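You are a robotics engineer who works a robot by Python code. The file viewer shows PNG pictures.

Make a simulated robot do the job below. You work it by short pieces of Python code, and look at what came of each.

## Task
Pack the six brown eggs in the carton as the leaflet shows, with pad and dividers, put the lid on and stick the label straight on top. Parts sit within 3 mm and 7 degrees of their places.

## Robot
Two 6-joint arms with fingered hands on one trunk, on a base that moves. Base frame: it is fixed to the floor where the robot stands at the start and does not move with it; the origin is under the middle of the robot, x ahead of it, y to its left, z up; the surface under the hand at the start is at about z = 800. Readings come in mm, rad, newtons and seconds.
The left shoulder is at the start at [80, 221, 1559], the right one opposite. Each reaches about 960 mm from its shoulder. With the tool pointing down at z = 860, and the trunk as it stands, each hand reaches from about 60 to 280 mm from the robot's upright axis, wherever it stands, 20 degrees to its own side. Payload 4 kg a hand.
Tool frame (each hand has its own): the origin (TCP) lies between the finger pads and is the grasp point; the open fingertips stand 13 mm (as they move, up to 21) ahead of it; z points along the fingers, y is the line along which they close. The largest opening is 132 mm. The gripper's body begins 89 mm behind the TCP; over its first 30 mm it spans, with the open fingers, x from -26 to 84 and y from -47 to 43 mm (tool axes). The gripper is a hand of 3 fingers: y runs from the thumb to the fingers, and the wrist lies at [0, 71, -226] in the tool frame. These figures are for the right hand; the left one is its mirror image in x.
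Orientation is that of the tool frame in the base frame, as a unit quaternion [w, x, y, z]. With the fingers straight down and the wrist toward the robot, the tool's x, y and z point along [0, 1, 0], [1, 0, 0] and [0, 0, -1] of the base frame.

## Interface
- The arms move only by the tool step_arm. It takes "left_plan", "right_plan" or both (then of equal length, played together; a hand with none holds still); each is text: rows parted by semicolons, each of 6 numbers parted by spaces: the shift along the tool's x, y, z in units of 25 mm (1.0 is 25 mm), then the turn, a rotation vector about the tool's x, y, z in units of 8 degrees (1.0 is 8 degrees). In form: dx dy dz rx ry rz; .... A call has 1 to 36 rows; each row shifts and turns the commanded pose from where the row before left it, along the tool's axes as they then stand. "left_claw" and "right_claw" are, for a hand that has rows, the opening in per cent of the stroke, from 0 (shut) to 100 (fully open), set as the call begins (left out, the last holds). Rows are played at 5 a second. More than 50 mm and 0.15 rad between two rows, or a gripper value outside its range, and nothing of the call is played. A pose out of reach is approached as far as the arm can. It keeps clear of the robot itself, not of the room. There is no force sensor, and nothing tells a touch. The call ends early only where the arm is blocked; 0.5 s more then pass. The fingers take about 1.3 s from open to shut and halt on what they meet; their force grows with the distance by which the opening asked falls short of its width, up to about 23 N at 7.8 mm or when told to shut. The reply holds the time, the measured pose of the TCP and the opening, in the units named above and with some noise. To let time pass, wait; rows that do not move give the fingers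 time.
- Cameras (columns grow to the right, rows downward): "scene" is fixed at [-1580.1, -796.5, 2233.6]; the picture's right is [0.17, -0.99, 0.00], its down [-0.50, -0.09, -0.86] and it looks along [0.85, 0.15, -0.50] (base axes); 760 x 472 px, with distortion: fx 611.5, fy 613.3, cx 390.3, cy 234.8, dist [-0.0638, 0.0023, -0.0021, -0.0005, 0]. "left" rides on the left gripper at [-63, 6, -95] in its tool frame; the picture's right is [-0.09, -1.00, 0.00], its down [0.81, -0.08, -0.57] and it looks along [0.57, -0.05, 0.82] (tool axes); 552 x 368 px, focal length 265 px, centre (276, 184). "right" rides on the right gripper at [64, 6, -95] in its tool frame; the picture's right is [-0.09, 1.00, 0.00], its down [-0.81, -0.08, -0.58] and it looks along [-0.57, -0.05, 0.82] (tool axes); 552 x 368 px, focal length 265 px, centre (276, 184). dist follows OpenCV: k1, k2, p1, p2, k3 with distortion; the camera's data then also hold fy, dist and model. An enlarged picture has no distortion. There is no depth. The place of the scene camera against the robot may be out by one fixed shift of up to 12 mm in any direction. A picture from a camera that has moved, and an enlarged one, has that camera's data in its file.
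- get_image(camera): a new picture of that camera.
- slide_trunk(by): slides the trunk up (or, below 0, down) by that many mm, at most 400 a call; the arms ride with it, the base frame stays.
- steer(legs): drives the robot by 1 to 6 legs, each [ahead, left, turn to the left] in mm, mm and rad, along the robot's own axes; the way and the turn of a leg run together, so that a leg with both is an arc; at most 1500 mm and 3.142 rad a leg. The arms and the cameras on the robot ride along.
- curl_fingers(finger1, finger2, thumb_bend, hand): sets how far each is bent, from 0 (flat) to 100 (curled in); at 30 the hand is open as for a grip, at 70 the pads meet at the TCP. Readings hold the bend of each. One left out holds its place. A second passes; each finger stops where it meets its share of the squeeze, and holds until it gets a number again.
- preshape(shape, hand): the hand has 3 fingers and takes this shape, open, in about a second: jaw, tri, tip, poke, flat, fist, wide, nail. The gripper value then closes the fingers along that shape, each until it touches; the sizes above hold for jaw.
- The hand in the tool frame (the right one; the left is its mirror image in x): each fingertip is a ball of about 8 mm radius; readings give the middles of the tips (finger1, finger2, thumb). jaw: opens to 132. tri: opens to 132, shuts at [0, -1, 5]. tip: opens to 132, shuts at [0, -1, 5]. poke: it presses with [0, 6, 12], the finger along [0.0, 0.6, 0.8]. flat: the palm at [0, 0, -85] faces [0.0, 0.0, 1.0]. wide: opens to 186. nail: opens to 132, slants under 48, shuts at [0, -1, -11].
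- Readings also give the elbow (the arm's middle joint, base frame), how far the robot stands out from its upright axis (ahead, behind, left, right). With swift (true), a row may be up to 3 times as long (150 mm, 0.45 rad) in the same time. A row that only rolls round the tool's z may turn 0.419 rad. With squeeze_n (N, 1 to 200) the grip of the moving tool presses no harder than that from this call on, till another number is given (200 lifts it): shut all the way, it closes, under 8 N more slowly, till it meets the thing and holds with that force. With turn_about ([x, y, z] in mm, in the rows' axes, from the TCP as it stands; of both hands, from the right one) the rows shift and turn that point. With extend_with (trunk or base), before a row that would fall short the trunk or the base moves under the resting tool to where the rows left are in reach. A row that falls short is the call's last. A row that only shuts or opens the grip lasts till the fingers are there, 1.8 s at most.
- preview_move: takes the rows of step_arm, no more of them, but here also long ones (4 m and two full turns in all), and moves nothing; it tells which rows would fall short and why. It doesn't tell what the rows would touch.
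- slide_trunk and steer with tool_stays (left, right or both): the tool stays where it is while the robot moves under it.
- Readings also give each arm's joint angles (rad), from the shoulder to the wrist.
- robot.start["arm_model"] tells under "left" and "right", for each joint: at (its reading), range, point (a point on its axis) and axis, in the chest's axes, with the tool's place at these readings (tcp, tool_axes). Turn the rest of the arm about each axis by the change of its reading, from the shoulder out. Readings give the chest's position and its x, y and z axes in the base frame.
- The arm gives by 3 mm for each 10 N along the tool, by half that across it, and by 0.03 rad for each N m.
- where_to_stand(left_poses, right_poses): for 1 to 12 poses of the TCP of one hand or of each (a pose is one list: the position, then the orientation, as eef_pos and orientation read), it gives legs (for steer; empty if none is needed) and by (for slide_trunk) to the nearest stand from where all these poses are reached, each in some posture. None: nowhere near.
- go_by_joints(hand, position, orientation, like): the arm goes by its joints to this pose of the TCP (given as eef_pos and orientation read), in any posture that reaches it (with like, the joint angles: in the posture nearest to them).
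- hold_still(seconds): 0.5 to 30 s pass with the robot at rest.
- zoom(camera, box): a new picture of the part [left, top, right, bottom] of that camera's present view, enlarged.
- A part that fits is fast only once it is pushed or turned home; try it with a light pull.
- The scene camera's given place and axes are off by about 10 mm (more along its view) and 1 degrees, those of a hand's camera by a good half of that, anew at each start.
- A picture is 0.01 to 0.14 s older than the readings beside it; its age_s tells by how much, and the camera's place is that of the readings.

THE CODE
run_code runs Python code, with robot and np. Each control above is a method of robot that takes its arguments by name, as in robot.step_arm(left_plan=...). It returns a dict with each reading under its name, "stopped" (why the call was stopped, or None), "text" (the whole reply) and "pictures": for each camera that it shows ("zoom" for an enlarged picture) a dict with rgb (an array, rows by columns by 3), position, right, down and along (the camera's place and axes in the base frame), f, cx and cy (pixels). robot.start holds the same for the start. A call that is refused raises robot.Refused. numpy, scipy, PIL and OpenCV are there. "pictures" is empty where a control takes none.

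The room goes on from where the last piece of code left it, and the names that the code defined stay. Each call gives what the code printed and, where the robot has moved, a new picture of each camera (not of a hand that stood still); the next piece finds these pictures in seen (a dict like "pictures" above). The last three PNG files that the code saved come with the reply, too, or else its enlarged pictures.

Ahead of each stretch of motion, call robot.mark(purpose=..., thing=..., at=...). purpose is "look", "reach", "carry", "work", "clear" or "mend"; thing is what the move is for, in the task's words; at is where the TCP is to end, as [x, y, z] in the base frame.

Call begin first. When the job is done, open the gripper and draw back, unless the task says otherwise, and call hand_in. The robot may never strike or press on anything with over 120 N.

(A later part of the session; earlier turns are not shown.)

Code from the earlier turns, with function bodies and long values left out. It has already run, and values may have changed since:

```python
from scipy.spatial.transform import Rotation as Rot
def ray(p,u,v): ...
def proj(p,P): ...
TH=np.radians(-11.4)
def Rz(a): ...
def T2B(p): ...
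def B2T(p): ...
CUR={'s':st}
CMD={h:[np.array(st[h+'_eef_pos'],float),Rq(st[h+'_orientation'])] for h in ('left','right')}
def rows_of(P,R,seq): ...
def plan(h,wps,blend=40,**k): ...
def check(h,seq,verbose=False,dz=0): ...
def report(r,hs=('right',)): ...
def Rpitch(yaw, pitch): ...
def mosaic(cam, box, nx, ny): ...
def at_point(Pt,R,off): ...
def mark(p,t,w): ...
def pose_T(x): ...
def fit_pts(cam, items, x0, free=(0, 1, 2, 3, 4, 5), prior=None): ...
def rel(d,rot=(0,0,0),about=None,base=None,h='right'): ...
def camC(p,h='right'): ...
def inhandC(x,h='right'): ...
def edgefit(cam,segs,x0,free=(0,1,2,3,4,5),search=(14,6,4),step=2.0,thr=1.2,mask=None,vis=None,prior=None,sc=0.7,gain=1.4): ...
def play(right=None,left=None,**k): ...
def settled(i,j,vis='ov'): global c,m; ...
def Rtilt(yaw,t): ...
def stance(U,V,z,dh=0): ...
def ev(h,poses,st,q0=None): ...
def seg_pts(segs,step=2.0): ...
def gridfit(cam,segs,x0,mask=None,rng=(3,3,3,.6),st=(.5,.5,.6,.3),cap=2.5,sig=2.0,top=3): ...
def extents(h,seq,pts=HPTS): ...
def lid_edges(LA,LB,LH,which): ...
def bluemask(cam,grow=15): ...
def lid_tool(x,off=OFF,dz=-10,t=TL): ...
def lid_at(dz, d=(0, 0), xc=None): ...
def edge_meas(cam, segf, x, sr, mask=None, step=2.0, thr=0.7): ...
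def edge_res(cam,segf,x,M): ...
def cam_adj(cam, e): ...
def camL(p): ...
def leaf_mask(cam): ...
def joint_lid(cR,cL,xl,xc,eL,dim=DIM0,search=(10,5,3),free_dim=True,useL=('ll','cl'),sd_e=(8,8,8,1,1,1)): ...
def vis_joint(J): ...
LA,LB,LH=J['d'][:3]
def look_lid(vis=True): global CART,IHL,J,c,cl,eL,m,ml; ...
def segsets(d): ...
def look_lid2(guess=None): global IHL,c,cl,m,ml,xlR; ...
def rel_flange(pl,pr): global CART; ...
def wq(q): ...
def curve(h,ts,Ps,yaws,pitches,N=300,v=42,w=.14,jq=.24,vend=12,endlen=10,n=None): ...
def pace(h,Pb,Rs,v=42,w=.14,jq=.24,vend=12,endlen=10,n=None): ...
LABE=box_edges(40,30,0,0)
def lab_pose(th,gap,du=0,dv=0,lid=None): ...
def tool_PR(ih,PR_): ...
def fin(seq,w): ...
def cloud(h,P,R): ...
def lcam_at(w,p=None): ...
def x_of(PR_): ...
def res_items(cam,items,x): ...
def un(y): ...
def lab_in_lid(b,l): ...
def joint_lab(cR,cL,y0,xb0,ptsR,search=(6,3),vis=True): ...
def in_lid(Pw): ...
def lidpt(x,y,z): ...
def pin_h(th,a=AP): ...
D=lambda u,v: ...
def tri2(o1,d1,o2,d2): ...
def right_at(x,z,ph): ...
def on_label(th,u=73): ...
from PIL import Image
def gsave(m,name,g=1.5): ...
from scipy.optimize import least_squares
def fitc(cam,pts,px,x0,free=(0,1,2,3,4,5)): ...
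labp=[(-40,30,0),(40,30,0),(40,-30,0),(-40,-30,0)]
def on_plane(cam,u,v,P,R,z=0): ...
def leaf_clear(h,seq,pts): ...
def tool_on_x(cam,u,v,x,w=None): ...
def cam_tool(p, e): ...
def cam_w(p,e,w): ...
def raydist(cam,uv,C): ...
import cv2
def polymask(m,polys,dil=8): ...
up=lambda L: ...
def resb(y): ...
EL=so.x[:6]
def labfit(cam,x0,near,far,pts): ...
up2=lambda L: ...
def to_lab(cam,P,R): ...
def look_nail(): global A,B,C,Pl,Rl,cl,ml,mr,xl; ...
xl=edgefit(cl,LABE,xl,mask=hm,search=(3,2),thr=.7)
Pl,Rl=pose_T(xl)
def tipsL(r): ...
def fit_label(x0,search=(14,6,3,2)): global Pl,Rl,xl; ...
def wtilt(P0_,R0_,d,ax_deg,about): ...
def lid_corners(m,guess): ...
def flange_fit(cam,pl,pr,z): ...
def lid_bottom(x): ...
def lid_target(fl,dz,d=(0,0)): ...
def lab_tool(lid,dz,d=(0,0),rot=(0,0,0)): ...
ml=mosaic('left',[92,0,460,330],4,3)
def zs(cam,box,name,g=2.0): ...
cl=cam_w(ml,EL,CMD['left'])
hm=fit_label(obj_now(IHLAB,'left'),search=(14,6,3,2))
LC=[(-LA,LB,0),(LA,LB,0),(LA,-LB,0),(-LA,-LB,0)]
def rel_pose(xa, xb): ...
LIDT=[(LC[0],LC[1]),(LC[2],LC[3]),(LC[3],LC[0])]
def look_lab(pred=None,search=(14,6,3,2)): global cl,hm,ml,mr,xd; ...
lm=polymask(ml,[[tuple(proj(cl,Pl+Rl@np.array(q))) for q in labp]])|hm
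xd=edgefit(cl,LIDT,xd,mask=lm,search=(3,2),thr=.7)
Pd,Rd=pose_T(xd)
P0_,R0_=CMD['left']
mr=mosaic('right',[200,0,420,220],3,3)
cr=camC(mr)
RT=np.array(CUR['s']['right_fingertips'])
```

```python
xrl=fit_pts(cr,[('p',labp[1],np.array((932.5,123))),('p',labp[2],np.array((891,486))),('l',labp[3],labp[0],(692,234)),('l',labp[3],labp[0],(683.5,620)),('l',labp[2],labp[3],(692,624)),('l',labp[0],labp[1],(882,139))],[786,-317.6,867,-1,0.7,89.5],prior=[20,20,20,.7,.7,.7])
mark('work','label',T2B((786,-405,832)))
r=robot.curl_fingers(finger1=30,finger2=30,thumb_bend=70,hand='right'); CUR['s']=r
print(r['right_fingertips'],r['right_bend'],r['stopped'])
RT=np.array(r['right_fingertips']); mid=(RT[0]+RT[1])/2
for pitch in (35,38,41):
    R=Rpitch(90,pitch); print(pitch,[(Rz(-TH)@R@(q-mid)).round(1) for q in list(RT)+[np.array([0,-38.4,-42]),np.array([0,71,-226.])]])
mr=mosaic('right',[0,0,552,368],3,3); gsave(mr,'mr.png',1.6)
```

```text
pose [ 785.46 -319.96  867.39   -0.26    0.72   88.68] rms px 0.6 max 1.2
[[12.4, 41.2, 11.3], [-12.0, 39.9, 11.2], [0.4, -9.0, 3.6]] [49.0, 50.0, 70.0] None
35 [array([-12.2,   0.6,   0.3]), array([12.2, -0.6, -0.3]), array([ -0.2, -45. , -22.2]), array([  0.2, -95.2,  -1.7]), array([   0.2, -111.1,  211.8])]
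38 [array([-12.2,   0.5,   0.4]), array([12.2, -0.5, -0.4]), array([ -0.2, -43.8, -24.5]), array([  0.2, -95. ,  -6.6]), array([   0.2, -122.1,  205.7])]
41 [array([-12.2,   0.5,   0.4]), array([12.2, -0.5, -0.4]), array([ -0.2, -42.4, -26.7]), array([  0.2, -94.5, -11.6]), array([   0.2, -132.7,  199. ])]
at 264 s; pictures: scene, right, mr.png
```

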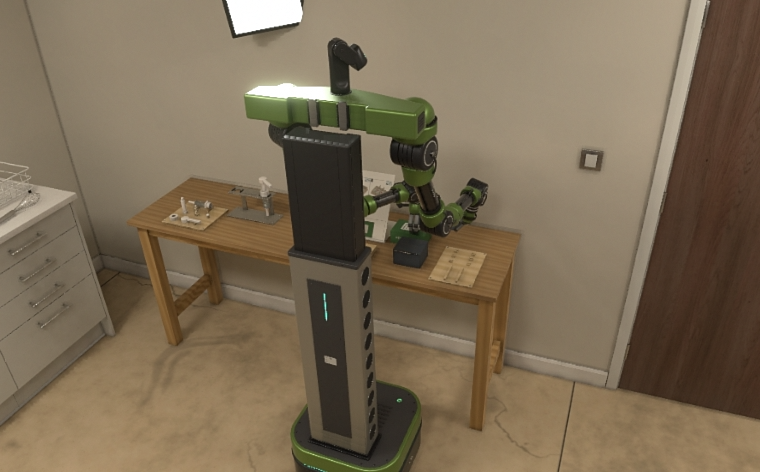

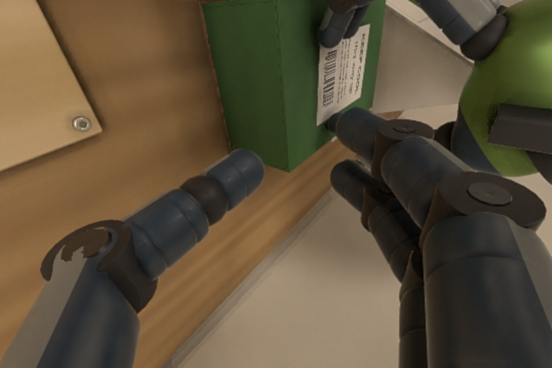

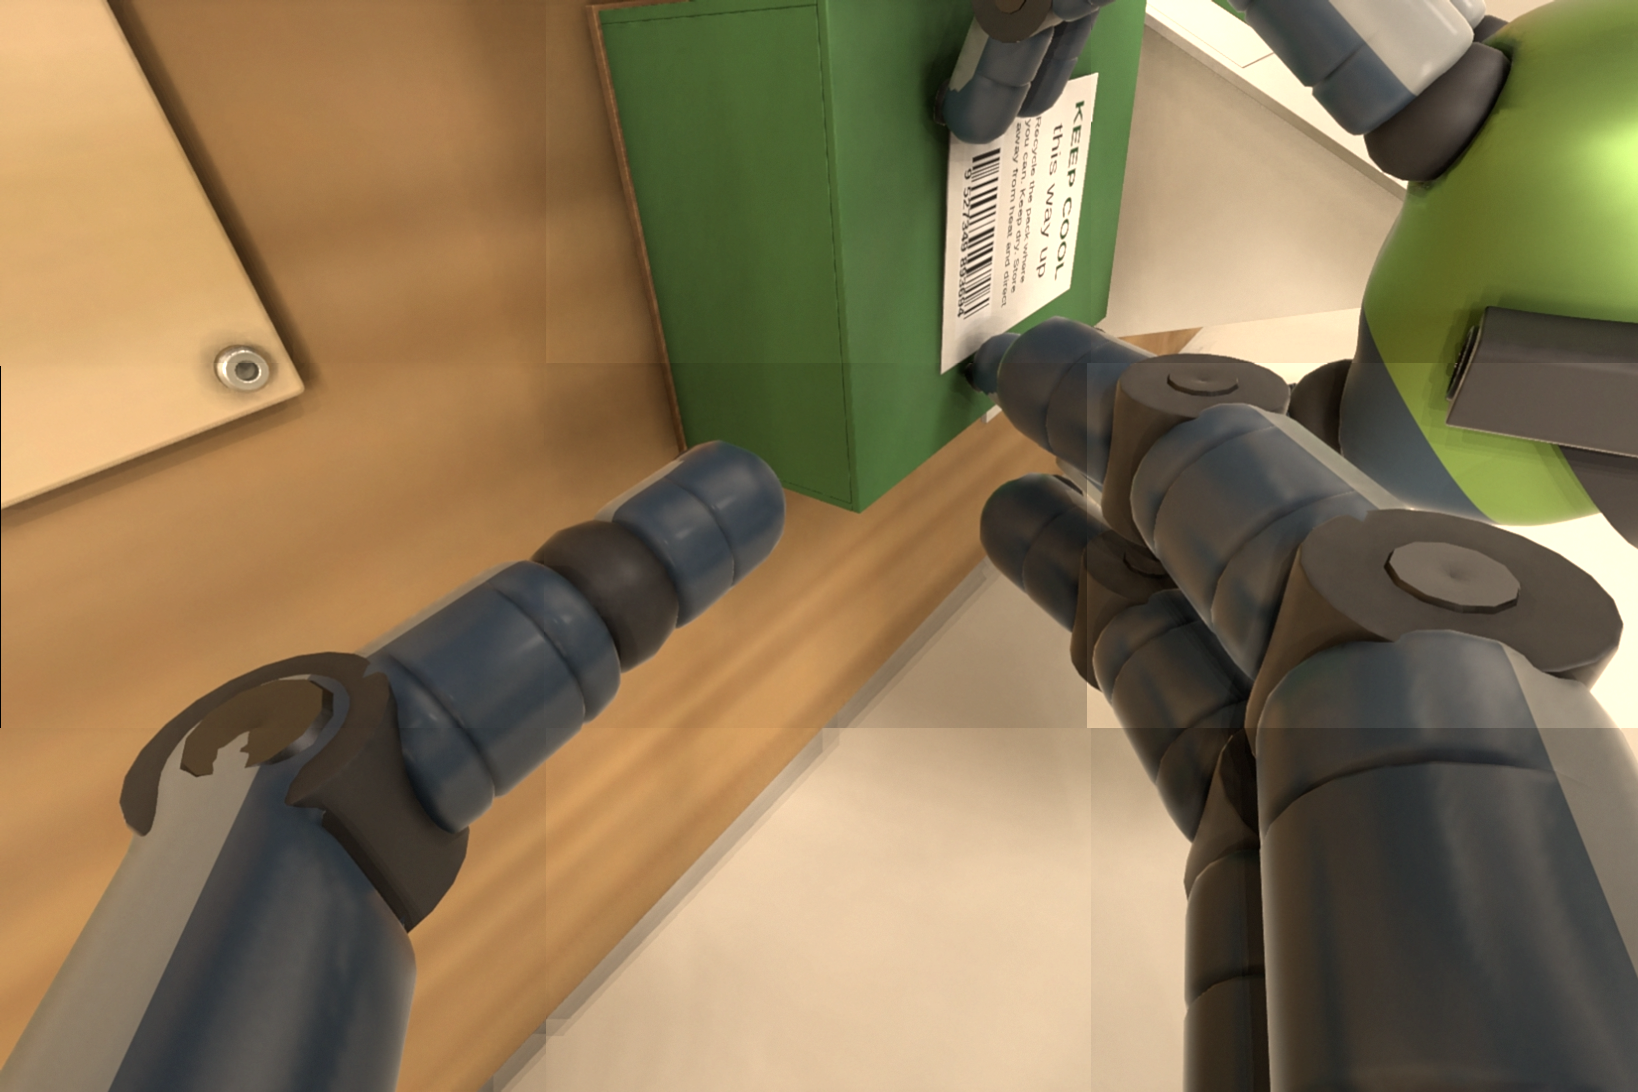

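```python
print(r['text'][:300]); print([l for l in r['text'].split('\n') if ':' not in l])
r=robot.curl_fingers(finger1=30,finger2=30,hand='right'); CUR['s']=r
print(r['right_fingertips'],r['right_bend'],r['stopped'],r['time_s'])
RT=np.array(r['right_fingertips']); mid=(RT[0]+RT[1])/2
for pitch in (35,38,41):
    R=Rpitch(90,pitch); print(pitch,[(Rz(-TH)@R@(q-mid)).round(1) for q in list(RT)+[np.array([0,-38.4,-42]),np.array([0,71,-226.])]])
```

```text
time_s: 264.5
left_eef_pos: [700.6, -492.7, 864.0]
left_orientation: [-0.018, -0.664, 0.747, -0.013]
left_gripper_width: 48.2
left_shape: nail
left_bend: [59.0, 58.0, 48.0]
left_fingertips: [[-11.6, 31.4, -10.4], [11.8, 32.3, -9.9], [-0.2, -32.5, -12.2]]
left_joint angles: [-0.581, 0.36, 0.0, 1.227,
[]
[[12.3, 72.3, 5.0], [-12.6, 73.0, 5.0], [0.4, -9.0, 3.6]] [31.0, 31.0, 70.0] None 265.9
35 [array([-12.5,  -0.3,  -0.2]), array([12.5,  0.3,  0.2]), array([ -0.6, -67.7, -45.7]), array([  -0.2, -117.9,  -25.2]), array([  -0.2, -133.8,  188.3])]
38 [array([-12.5,  -0.3,  -0.2]), array([12.5,  0.3,  0.2]), array([ -0.6, -65.2, -49.2]), array([  -0.2, -116.4,  -31.3]), array([  -0.2, -143.5,  181. ])]
41 [array([-12.5,  -0.3,  -0.2]), array([12.5,  0.3,  0.2]), array([ -0.6, -62.5, -52.5]), array([  -0.2, -114.6,  -37.4]), array([  -0.2, -152.8,  173.3])]
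at 266 s; pictures: scene, right
```

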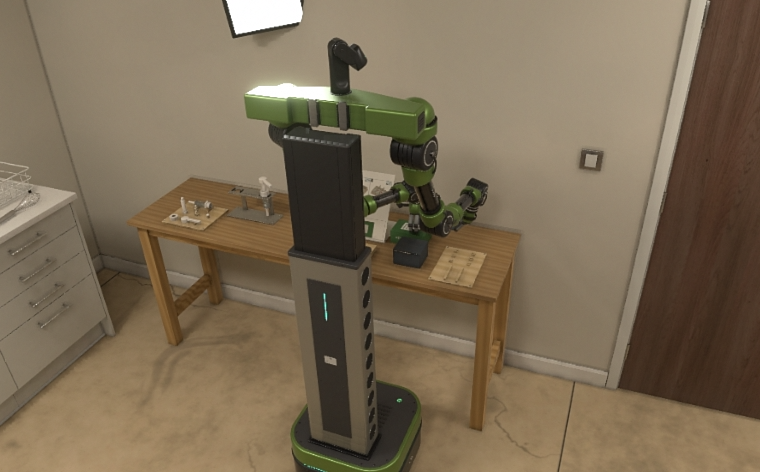

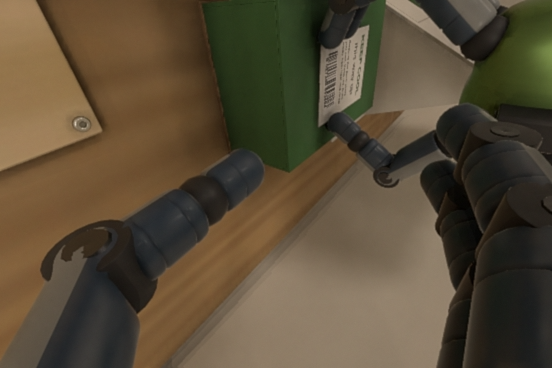

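```python
MID=np.array([0,72.6,5.0])
def pin_at(U,V,z,p=38): return at_point((U,V,z),Rpitch(90,p),MID)
w=pin_at(784.5,-369,883)
sr=plan('right',[pin_at(785,-392,905,43),w],v=18,vend=6,endlen=10); check('right',sr)
wl=rel((-0.8,0.2,-0.8),h='left'); sl=[tuple(CMD['left'])]*(len(sr)-3)+[wl]*3
print(robot.preview_move(right_plan='; '.join(rows_of(*CMD['right'],sr)))['text'].split('\n')[0])
mark('work','label',pin_at(784.5,-351.5,874))
r=play(right=sr,left=sl)
look_lab(search=(30,14,6,3,2))
mr=mosaic('right',[276,0,552,276],3,3); gsave(mr,'mr.png',1.7)
```

```text
right 8 rows; min margin 0.37 max step 0.05 end q [ 0.03  0.34  0.    1.17 -0.03 -1.52 -1.59]
every row is in reach
right T [ 784.53 -427.26  843.  ] err [0.03 2.03 0.76] rot err deg [-0.01  0.07  0.26] w 68.6 q [0.019, 0.326, 0.0, 1.203, -0.038, -1.529, -1.587]
left T [ 783.83 -344.36  864.4 ] err [-1.89 -0.62  1.27] rot err deg [-0.14 -0.46 -0.04] w 49.3 q [-0.581, 0.358, 0.0, 1.232, -0.44, -1.026, -2.351]
t 268.1 stopped None chest z 1460.4
edgefit [ 787.27 -317.34  864.67   -0.23    2.37   88.67] n 99 of 140 med px 0.04
tip in label [-17.15  34.99   7.52]
tip in label [-41.56  31.76   6.69]
tip in label [-23.84 -33.04   8.96]
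edgefit [ 786.75 -317.22  862.95   -0.14    1.68   89.76] n 89 of 209 med px 0.07
label in lid [ 0.49 -0.16  1.73 -0.49  0.4  -1.09]
corner heights [2.3, 1.6, 1.2, 1.9]
at 268 s; pictures: scene, right, ml.png, mr.png
```

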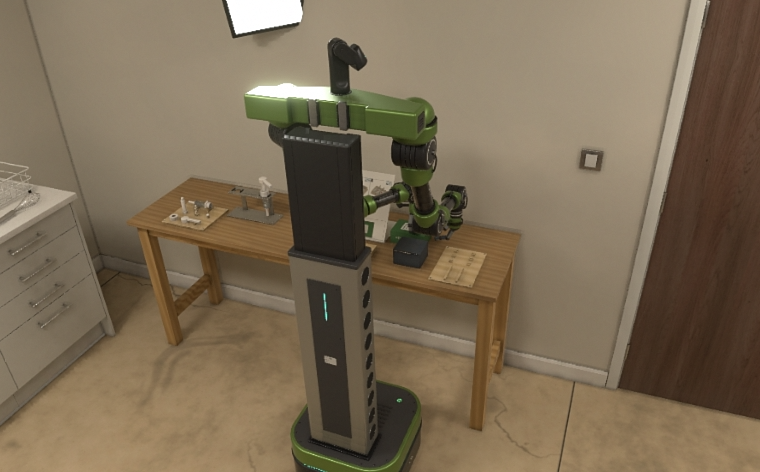

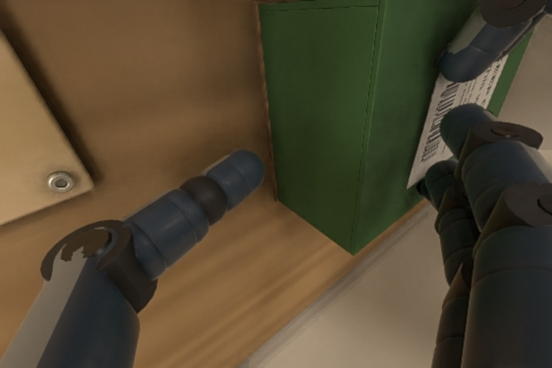

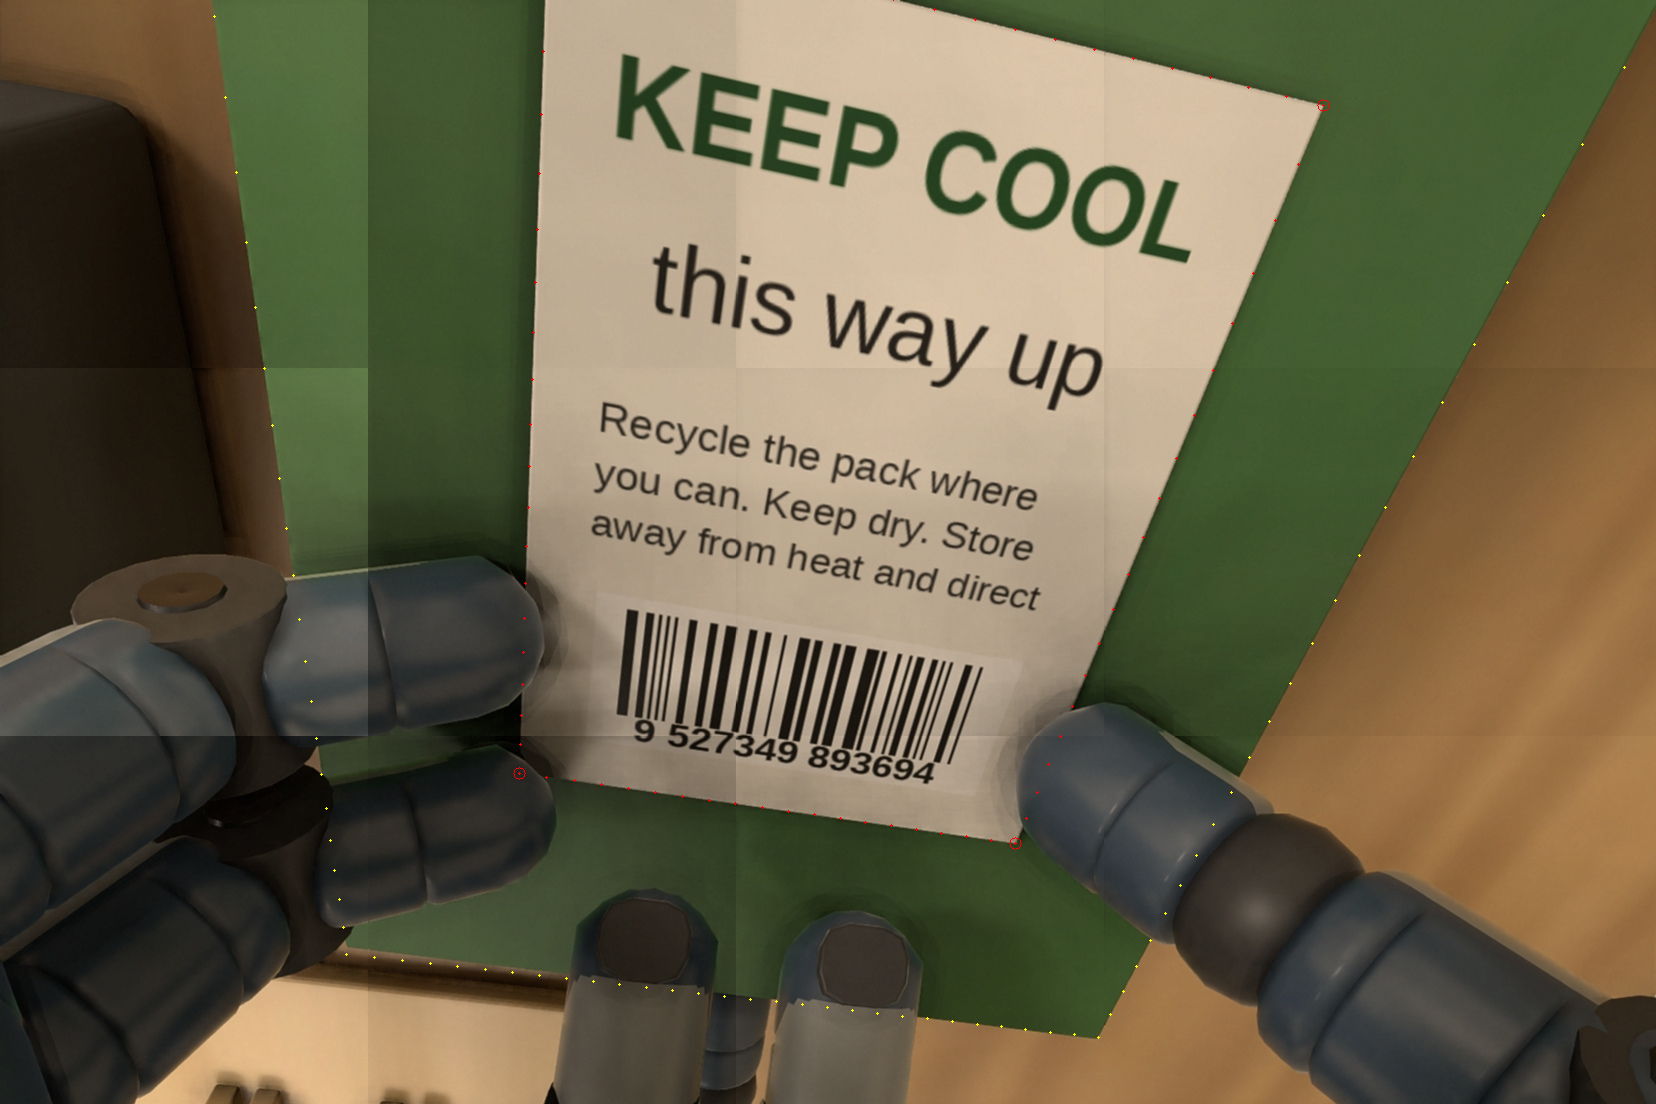

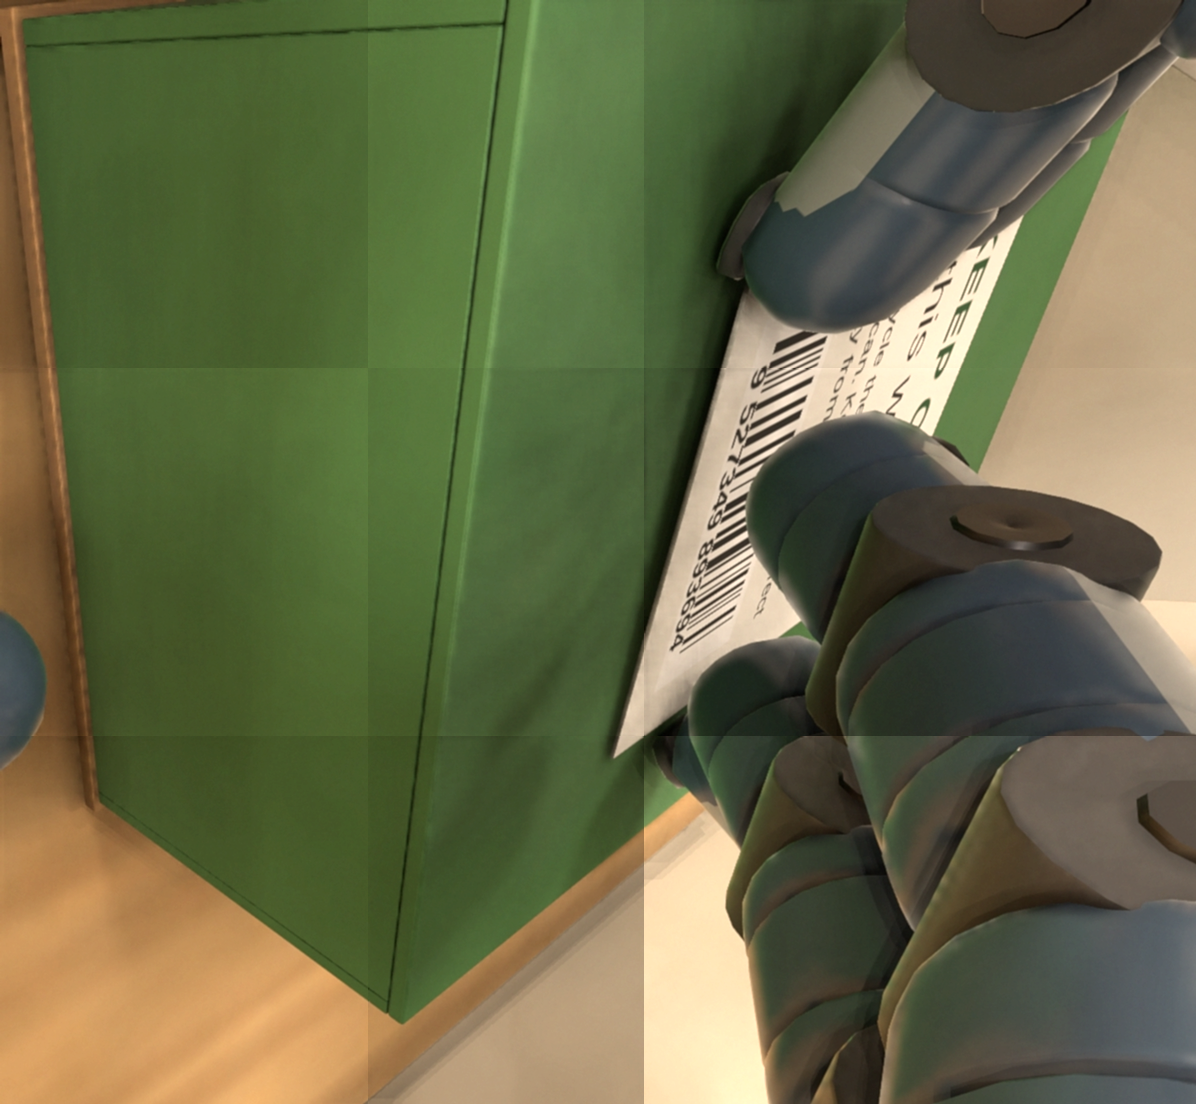

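```python
cr=camC(mr)
xrd=fit_pts(cr,[('p',LC[3],np.array((402,1023))),('p',(-LA,-LB,-LH),np.array((100,797))),('l',LC[3],LC[0],(527,5)),('l',LC[3],LC[0],(452,640)),('l',LC[2],LC[3],(690,797)),('l',(-LA,-LB,-LH),(-LA,LB,-LH),(25,40)),('l',LC[1],LC[2],(1128,117)),('l',LC[1],LC[2],(982,465))],[785,-317.6,865.7,0,0,89.8],prior=[9,9,9,.7,.7,.7])
Pq,Rq=pose_T(xrd); Pd,Rd=pose_T(xd)
cA=to_lab(cl,Pd,Rd); cB=to_lab(cr,Pq,Rq)
for oa,ob,q in (([(577,925),(600,900),(645,889),(690,903),(717,940)],[(875,410),(820,420),(770,455),(748,505),(757,560)],RT[0]),([(790,945),(812,920),(855,910),(900,925),(923,963)],[(780,636),(735,645),(700,675),(689,715),(700,765)],RT[1])):
    so=least_squares(lambda y:[raydist(cA,u,y[:3])-y[3] for u in oa]+[raydist(cB,u,y[:3])-y[3] for u in ob]+[(y[3]-8)*.5],[-50,0,17,8]); print('stereo',so.x,so.fun.round(1),'model',Rq.T@(CMD['right'][0]+CMD['right'][1]@q-Pq))
print('thumb',Rq.T@(CMD['right'][0]+CMD['right'][1]@RT[2]-Pq))
print('left tips in lid',[(Rd.T@(CMD['left'][0]+CMD['left'][1]@q-Pd)).round(1) for q in tipsL(CUR['s'])])
```

```text
pose [ 782.87 -320.27  865.6    -0.38   -0.94   88.94] rms px 2.0 max 4.6
stereo [-49.63  11.48  20.56   8.52] [ 1.4  1.4  0.5 -0.3 -1.  -1.7 -1.1 -0.4  0.2  1.1  0.3] model [-49.05   9.51  17.66]
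stereo [-49.7  -11.45  20.12   8.55] [ 0.9  1.1  0.5  0.1 -0.7 -1.3 -0.8 -0.4 -0.2  0.8  0.3] model [-48.03 -15.38  17.72]
thumb [-114.05   -2.88  -31.07]
left tips in lid [array([-16.6,  34.8,   9.6]), array([-41.1,  32. ,   9. ]), array([-24.5, -33.1,  10.7])]
at 268 s; pictures: none, as the robot has not moved
```

```python
relab=rel_pose(xl,xd)
def lab_pts_in_lid(): 
    Pd,Rd=pose_T(xd); Pl,Rl=pose_T(xl); return [Rd.T@(Pl+Rl@np.array(q,float)-Pd) for q in labp]
LQ=lab_pts_in_lid()
xrd=fit_pts(cr,[('p',LC[3],np.array((402,1023))),('p',(-LA,-LB,-LH),np.array((100,797))),('l',(-LA,-LB,-2.2),(-LA,LB,-2.2),(502,28)),('l',(-LA,-LB,-2.2),(-LA,LB,-2.2),(388,1008)),('l',LC[2],LC[3],(690,797)),('l',(-LA,-LB,-LH),(-LA,LB,-LH),(26,40)),('l',LC[1],LC[2],(1128,117)),('l',LC[1],LC[2],(982,465)),('p',LQ[3],np.array((614,757))),('l',LQ[3],LQ[0],(745,291)),('l',LQ[1],LQ[2],(1023,218)),('l',LQ[1],LQ[2],(936,432))],xrd)
Pq,Rq=pose_T(xrd); cB=to_lab(cr,Pq,Rq); print('cam',cB['position'])
for c0,uvs in (((-51,11),[(770,455),(755,478),(748,505),(750,535),(757,560)]),((-51,-13),[(715,658),(700,675),(691,695),(689,715),(692,740)])):
    for uv in uvs:
        o,d=ray(cB,*uv); t=((np.array(c0)-o[:2])@d[:2])/(d[:2]@d[:2]); p=o+d*t; print(uv,p.round(1),'lateral %.1f'%np.linalg.norm(p[:2]-c0),'elev %.0f'%np.degrees(np.arctan2(-d[2],np.linalg.norm(d[:2]))))
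for q in RT: print('model',Rq.T@(CMD['right'][0]+CMD['right'][1]@q-Pq), proj(cr,CMD['right'][0]+CMD['right'][1]@q))
```

```text
pose [ 784.71 -319.62  865.2     0.27   -0.44   89.45] rms px 2.9 max 6.0
cam [-155.54   55.4    51.42]
(770, 455) [-49.5  15.   12.3] lateral 4.3 elev 19
(755, 478) [-50.2  12.9  11.9] lateral 2.0 elev 19
(748, 505) [-51.2  10.6  12.3] lateral 0.4 elev 19
(750, 535) [-52.2   8.3  13.6] lateral 3.0 elev 18
(757, 560) [-53.1   6.5  15.2] lateral 4.9 elev 18
(715, 658) [-47.9  -7.8  12.2] lateral 6.1 elev 17
(700, 675) [-49.   -9.7  11.6] lateral 3.9 elev 18
(691, 695) [-50.1 -11.6  11.8] lateral 1.6 elev 18
(689, 715) [-51.2 -13.3  12.6] lateral 0.4 elev 17
(692, 740) [-52.5 -15.2  14. ] lateral 2.7 elev 17
model [-49.59  12.    18.03] [825.65 502.19]
model [-48.8  -12.89  18.41] [757.6  724.75]
model [-114.78   -0.43  -30.43] [-38.82 685.92]
at 268 s; pictures: none, as the robot has not moved
```

```python
P0_,R0_=CMD['right']
sq=[(P0_+T2B(d),R0_) for d in ((0,4,-1),(0,10,-3),(0,15,-5.5),(0,16.8,-8),(0,16.8,-9.8))]
r=play(right=sq); print(r['right_fingertips'])
def look_lab2(pred=None):
    global ml,cl,xd,xl,Pl,Rl,mr,cr
    ml=mosaic('left',[92,0,460,276],4,3); cl=cam_w(ml,EL,CMD['left'])
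    hm_=polymask(ml,[[(0,540),(560,540),(570,760),(930,780),(1000,690),(1656,690),(1656,1104),(1130,1104),(1130,900),(930,860),(930,1104),(0,1104)]])
    xl=edgefit(cl,LABE,xl if pred is None else pred,mask=hm_,search=(20,10,5,2),thr=.7); Pl,Rl=pose_T(xl)
    hm2=polymask(ml,[[(0,560),(560,540),(560,900),(0,1000)],[(540,740),(940,740),(940,1104),(540,1104)],[(1000,690),(1656,690),(1656,1104),(1200,1104),(1150,940)],[tuple(proj(cl,Pl+Rl@np.array(q))) for q in labp]])
    xd=edgefit(cl,LIDT,xd,mask=hm2,search=(16,8,3,2),thr=.7); print('label in lid',rel_pose(xl,xd))
    Pd,Rd=pose_T(xd); print('corner heights',[round(float((Rd.T@(Pl+Rl@np.array(q)-Pd))[2]),1) for q in labp])
    im=np.clip(ml['rgb']*1.6,0,255).astype(np.uint8).copy()
    for E_,P_,R_,col in ((LIDT,Pd,Rd,(255,255,0)),(LABE,Pl,Rl,(255,0,0))):
        for a_,b_ in E_:
            for t in np.linspace(0,1,30): cv2.circle(im,tuple(int(round(v)) for v in proj(cl,P_+R_@(np.array(a_)*t+np.array(b_)*(1-t)))),1,col,-1)
    Image.fromarray(im).save('ml.png')
    mr=mosaic('right',[400,40,520,220],2,3); cr=camC(mr); gsave(mr,'mr.png',2.1)
look_lab2()
```

```text
Traceback (most recent call last):
  File "code223", line 3, in <module>
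    r=play(right=sq); print(r['right_fingertips'])
  File "code79", line 4, in play
    r=_play(right=right,left=left,**k)
  File "code10", line 67, in play
    if not quiet or r['stopped']: report(r,tuple(seqs))
                                  ~~~~~~^^^^^^^^^^^^^^^
  File "code10", line 57, in report
    P=np.array(r[h+'_eef_pos']);R=Rq(r[h+'_orientation'])
                                  ~~^^^^^^^^^^^^^^^^^^^^^
TypeError: 'numpy.ndarray' object is not callable
at 270 s; pictures: scene, right
```

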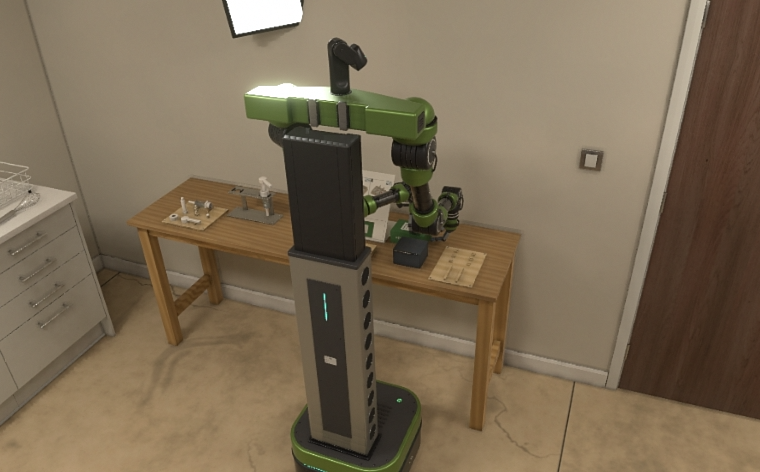

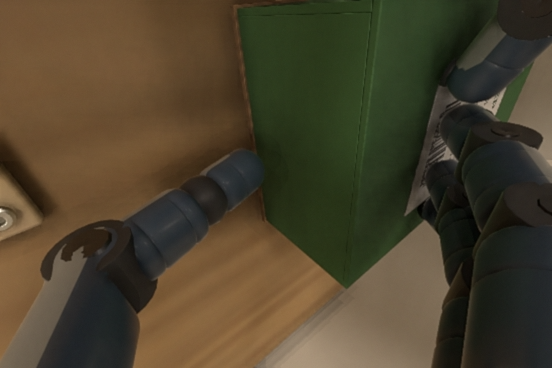

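```python
def Rq(q): return Rot.from_quat([q[1],q[2],q[3],q[0]]).as_matrix()
r=CUR['s']; report(r,('right','left')); print(r['right_fingertips'])
def look_lab2(pred=None):
    global ml,cl,xd,xl,Pl,Rl,mr,cr
    ml=mosaic('left',[92,0,460,276],4,3); cl=cam_w(ml,EL,CMD['left'])
    hm_=polymask(ml,[[(0,540),(560,540),(570,760),(930,780),(1000,690),(1656,690),(1656,1104),(1130,1104),(1130,900),(930,860),(930,1104),(0,1104)]])
    xl=edgefit(cl,LABE,xl if pred is None else pred,mask=hm_,search=(20,10,5,2),thr=.7); Pl,Rl=pose_T(xl)
    hm2=polymask(ml,[[(0,560),(560,540),(560,900),(0,1000)],[(540,740),(940,740),(940,1104),(540,1104)],[(1000,690),(1656,690),(1656,1104),(1200,1104),(1150,940)],[tuple(proj(cl,Pl+Rl@np.array(q))) for q in labp]])
    xd=edgefit(cl,LIDT,xd,mask=hm2,search=(16,8,3,2),thr=.7); print('label in lid',rel_pose(xl,xd))
    Pd,Rd=pose_T(xd); print('corner heights',[round(float((Rd.T@(Pl+Rl@np.array(q)-Pd))[2]),1) for q in labp])
    im=np.clip(ml['rgb']*1.6,0,255).astype(np.uint8).copy()
    for E_,P_,R_,col in ((LIDT,Pd,Rd,(255,255,0)),(LABE,Pl,Rl,(255,0,0))):
        for a_,b_ in E_:
            for t in np.linspace(0,1,30): cv2.circle(im,tuple(int(round(v)) for v in proj(cl,P_+R_@(np.array(a_)*t+np.array(b_)*(1-t)))),1,col,-1)
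    Image.fromarray(im).save('ml.png')
    mr=mosaic('right',[390,50,510,230],2,3); cr=camC(mr); gsave(mr,'mr.png',2.4)
look_lab2()
```

```text
right T [ 783.9  -410.97  834.1 ] err [-0.6   1.52  1.66] rot err deg [-0.01  0.07  0.26] w 68.6 q [-0.014, 0.332, 0.0, 1.166, -0.037, -1.499, -1.552]
left T [ 783.81 -344.27  864.3 ] err [-1.91 -0.53  1.17] rot err deg [-0.14 -0.46 -0.04] w 48.7 q [-0.581, 0.358, 0.0, 1.232, -0.44, -1.026, -2.351]
t 269.5 stopped None chest z 1460.4
[[11.5, 73.4, 5.2], [-11.9, 74.6, 6.0], [0.4, -9.0, 3.6]]
edgefit [ 788.85 -316.76  863.52   -0.17    1.58   89.49] n 68 of 140 med px 0.04
edgefit [ 786.42 -317.31  862.71   -0.14    1.69   89.76] n 77 of 209 med px 0.06
label in lid [ 2.41  0.54  0.87  0.06 -0.09 -0.27]
corner heights [0.8, 0.9, 1.0, 0.9]
at 270 s; pictures: ml.png, mr.png
```

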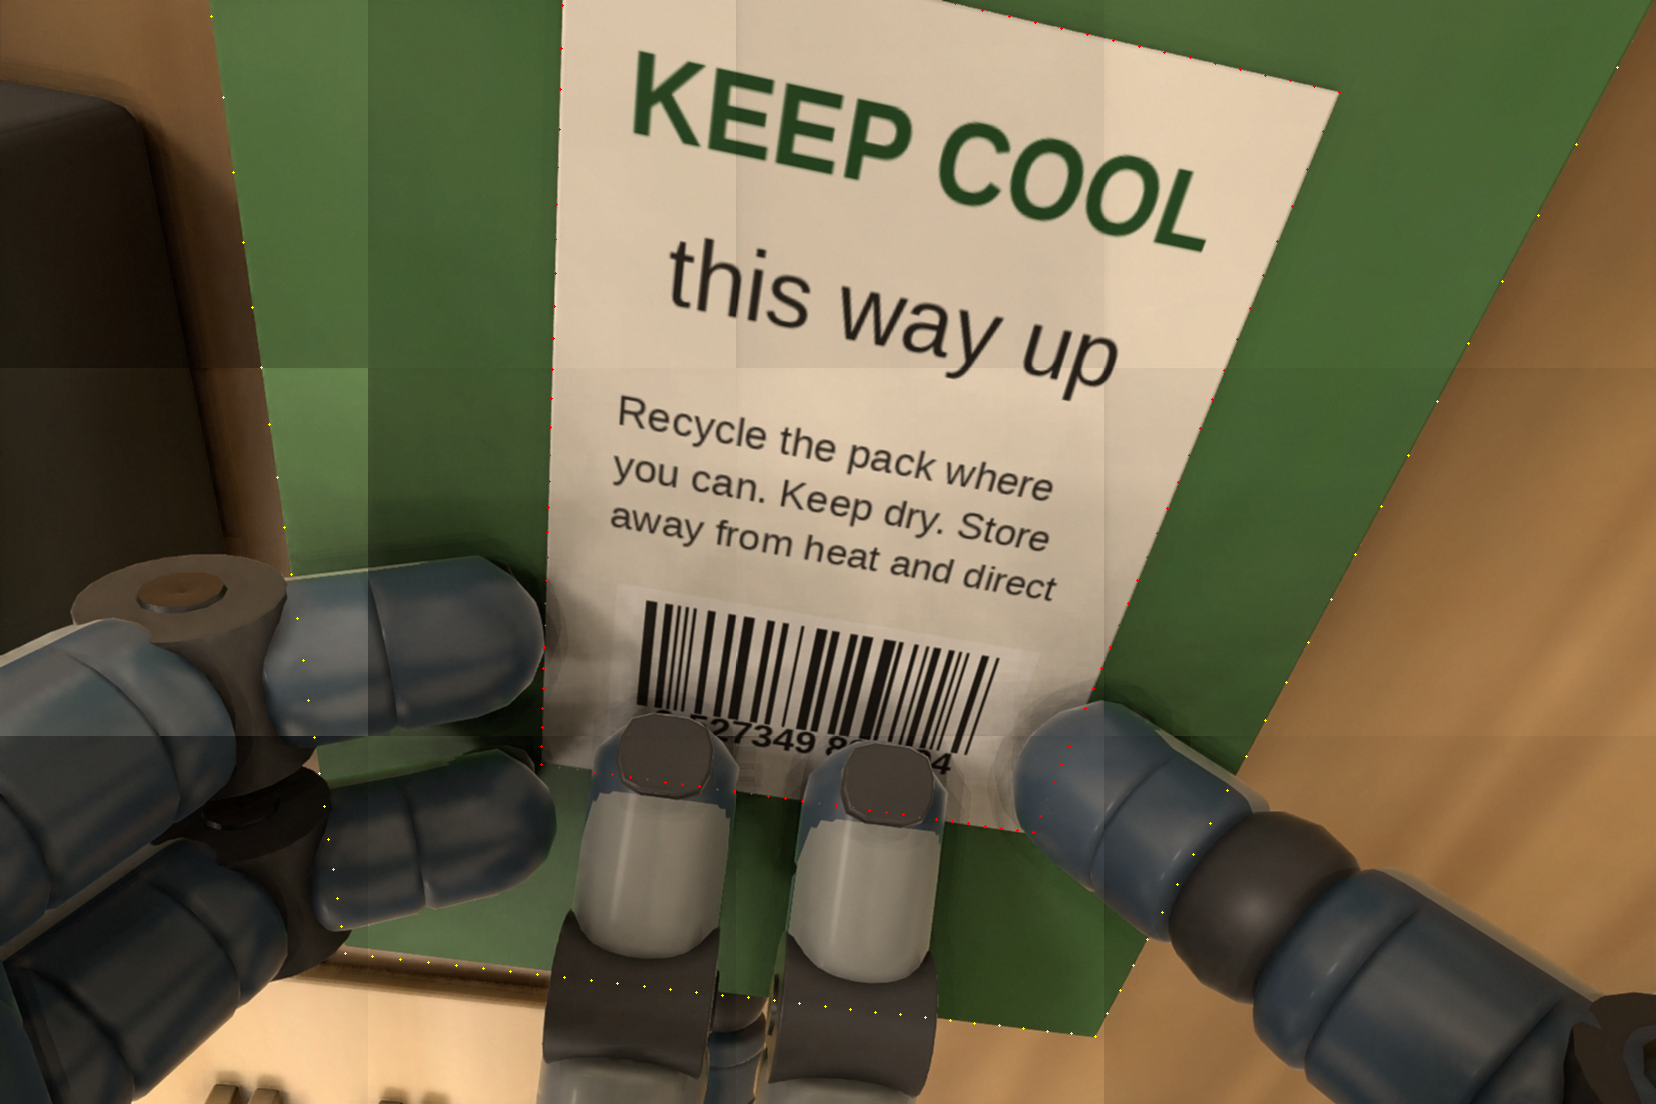

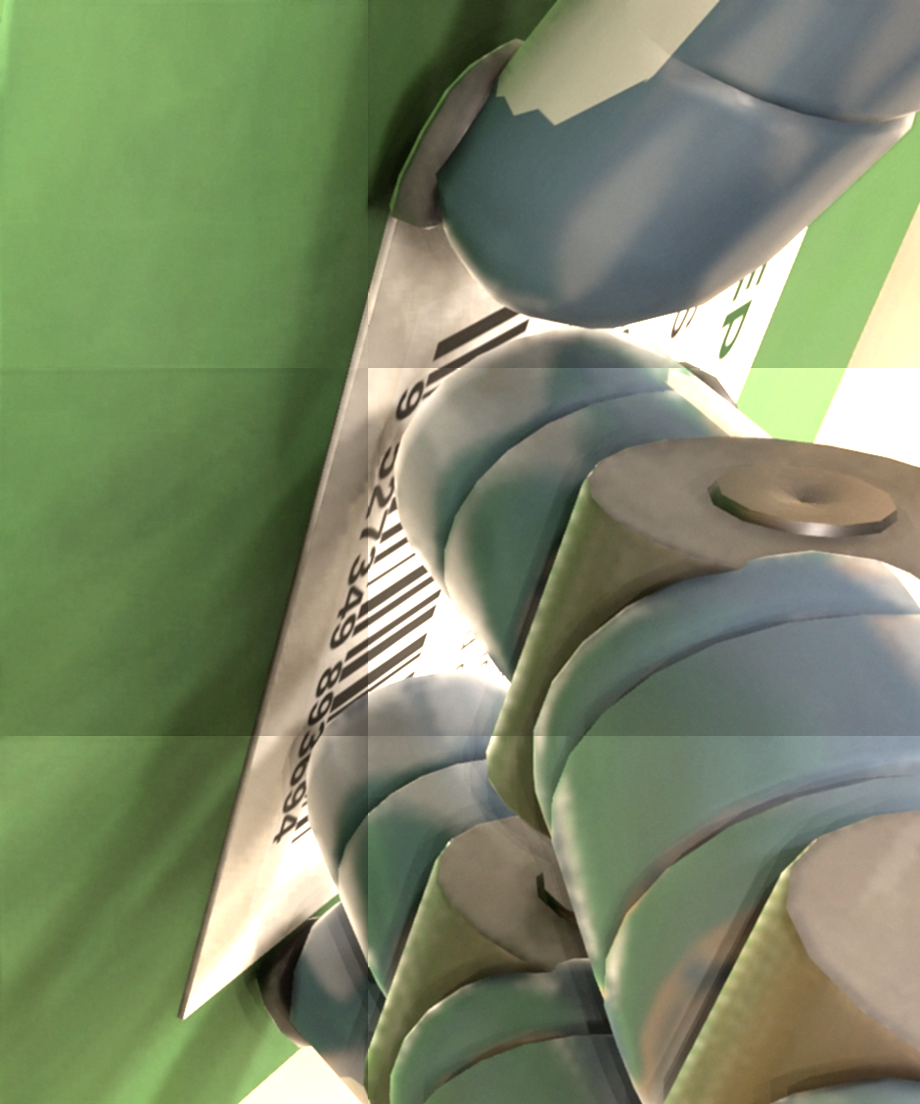

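```python
mq=mosaic('right',[230,0,552,300],3,3); cq=camC(mq); gsave(mq,'a.png',1.9); print(mq['rgb'].shape)
Pd,Rd=pose_T(xd); cA=to_lab(cl,Pd,Rd)
for oa in ([(597,748),(620,722),(665,712),(710,726),(738,762)],[(808,772),(832,748),(876,739),(922,753),(946,790)]):
    for z in (8.5,10,12):
        so=least_squares(lambda y:[raydist(cA,u,np.r_[y,z])-8 for u in oa],[-34,0]); print(z,so.x,so.fun.round(1))
```

```text
(1104, 1262, 3)
8.5 [-32.97  12.97] [ 0.2  0.2 -0.3 -0.1  0.3]
10 [-31.9  12.9] [ 0.1  0.2 -0.2 -0.1  0.2]
12 [-30.47  12.81] [ 0.   0.2 -0.2 -0.   0.1]
8.5 [-32.5  -10.26] [ 0.3  0.1 -0.4  0.1  0.3]
10 [-31.43  -9.96] [ 0.2  0.1 -0.3  0.1  0.2]
12 [-30.01  -9.55] [ 0.2  0.1 -0.3  0.1  0.1]
at 270 s; pictures: a.png
```

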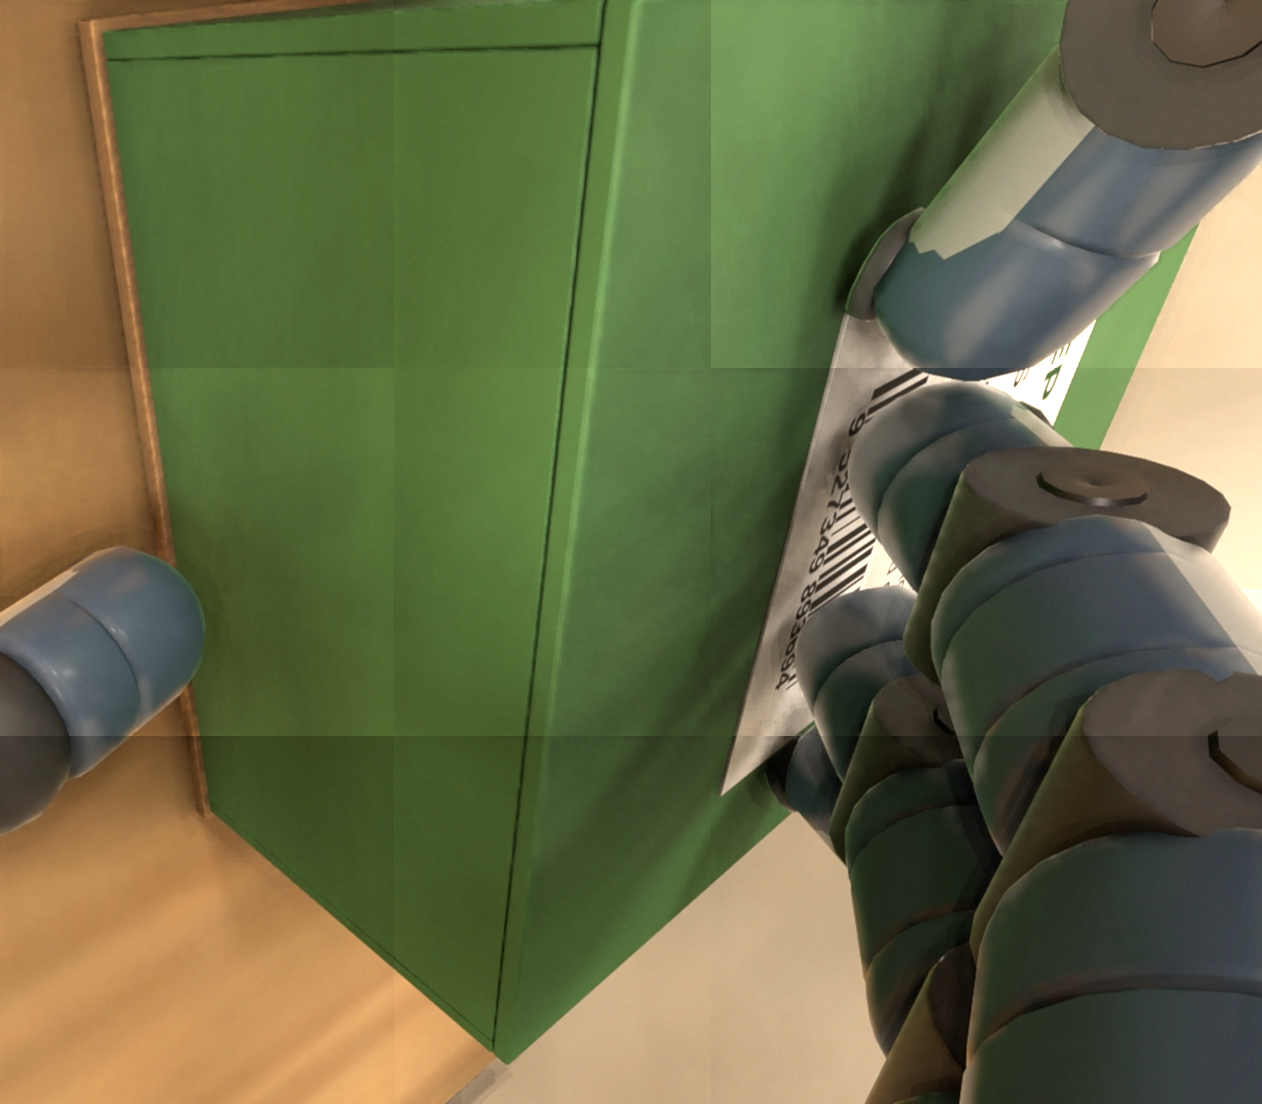

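```python
Pa,Ra=CMD['left']; Pb,Rb=CMD['right']
sl=[(Pa+T2B(d),Ra) for d in ((0,0,2.5),(-1.2,0,4.5),(-2.5,0,4.5),(-3,0,4.5),(-3,0,4.5))]
sr=[(Pb+T2B(d),Rb) for d in ((0,0,0),(0,0,-.3),(-1,-.2,-.5),(-2,-.4,-.5),(-2.8,-.5,-.5))]
mark('work','label',sr[-1])
r=play(left=sl,right=sr); print(r['right_fingertips'])
look_lab2()
```

```text
right T [ 784.17 -410.81  832.7 ] err [2.47 2.18 0.76] rot err deg [-0.01  0.07  0.26] w 68.6 q [-0.014, 0.326, 0.0, 1.173, -0.038, -1.499, -1.553]
left T [ 781.53 -343.09  868.5 ] err [-1.19  0.65  0.87] rot err deg [-0.09 -0.2   0.12] w 48.8 q [-0.581, 0.349, 0.0, 1.255, -0.433, -1.045, -2.358]
t 270.7 stopped None chest z 1461.3
[[11.5, 73.4, 5.2], [-11.9, 74.6, 6.0], [0.4, -9.0, 3.6]]
edgefit [ 788.97 -317.84  864.71   -0.43    1.27   89.36] n 87 of 140 med px 0.03
edgefit [ 786.27 -317.93  863.82   -1.01    0.78   89.68] n 84 of 209 med px 0.05
label in lid [ 2.71  0.09  0.89  0.05  0.69 -0.32]
corner heights [1.2, 1.3, 0.6, 0.5]
at 271 s; pictures: scene, left, ml.png, mr.png
```

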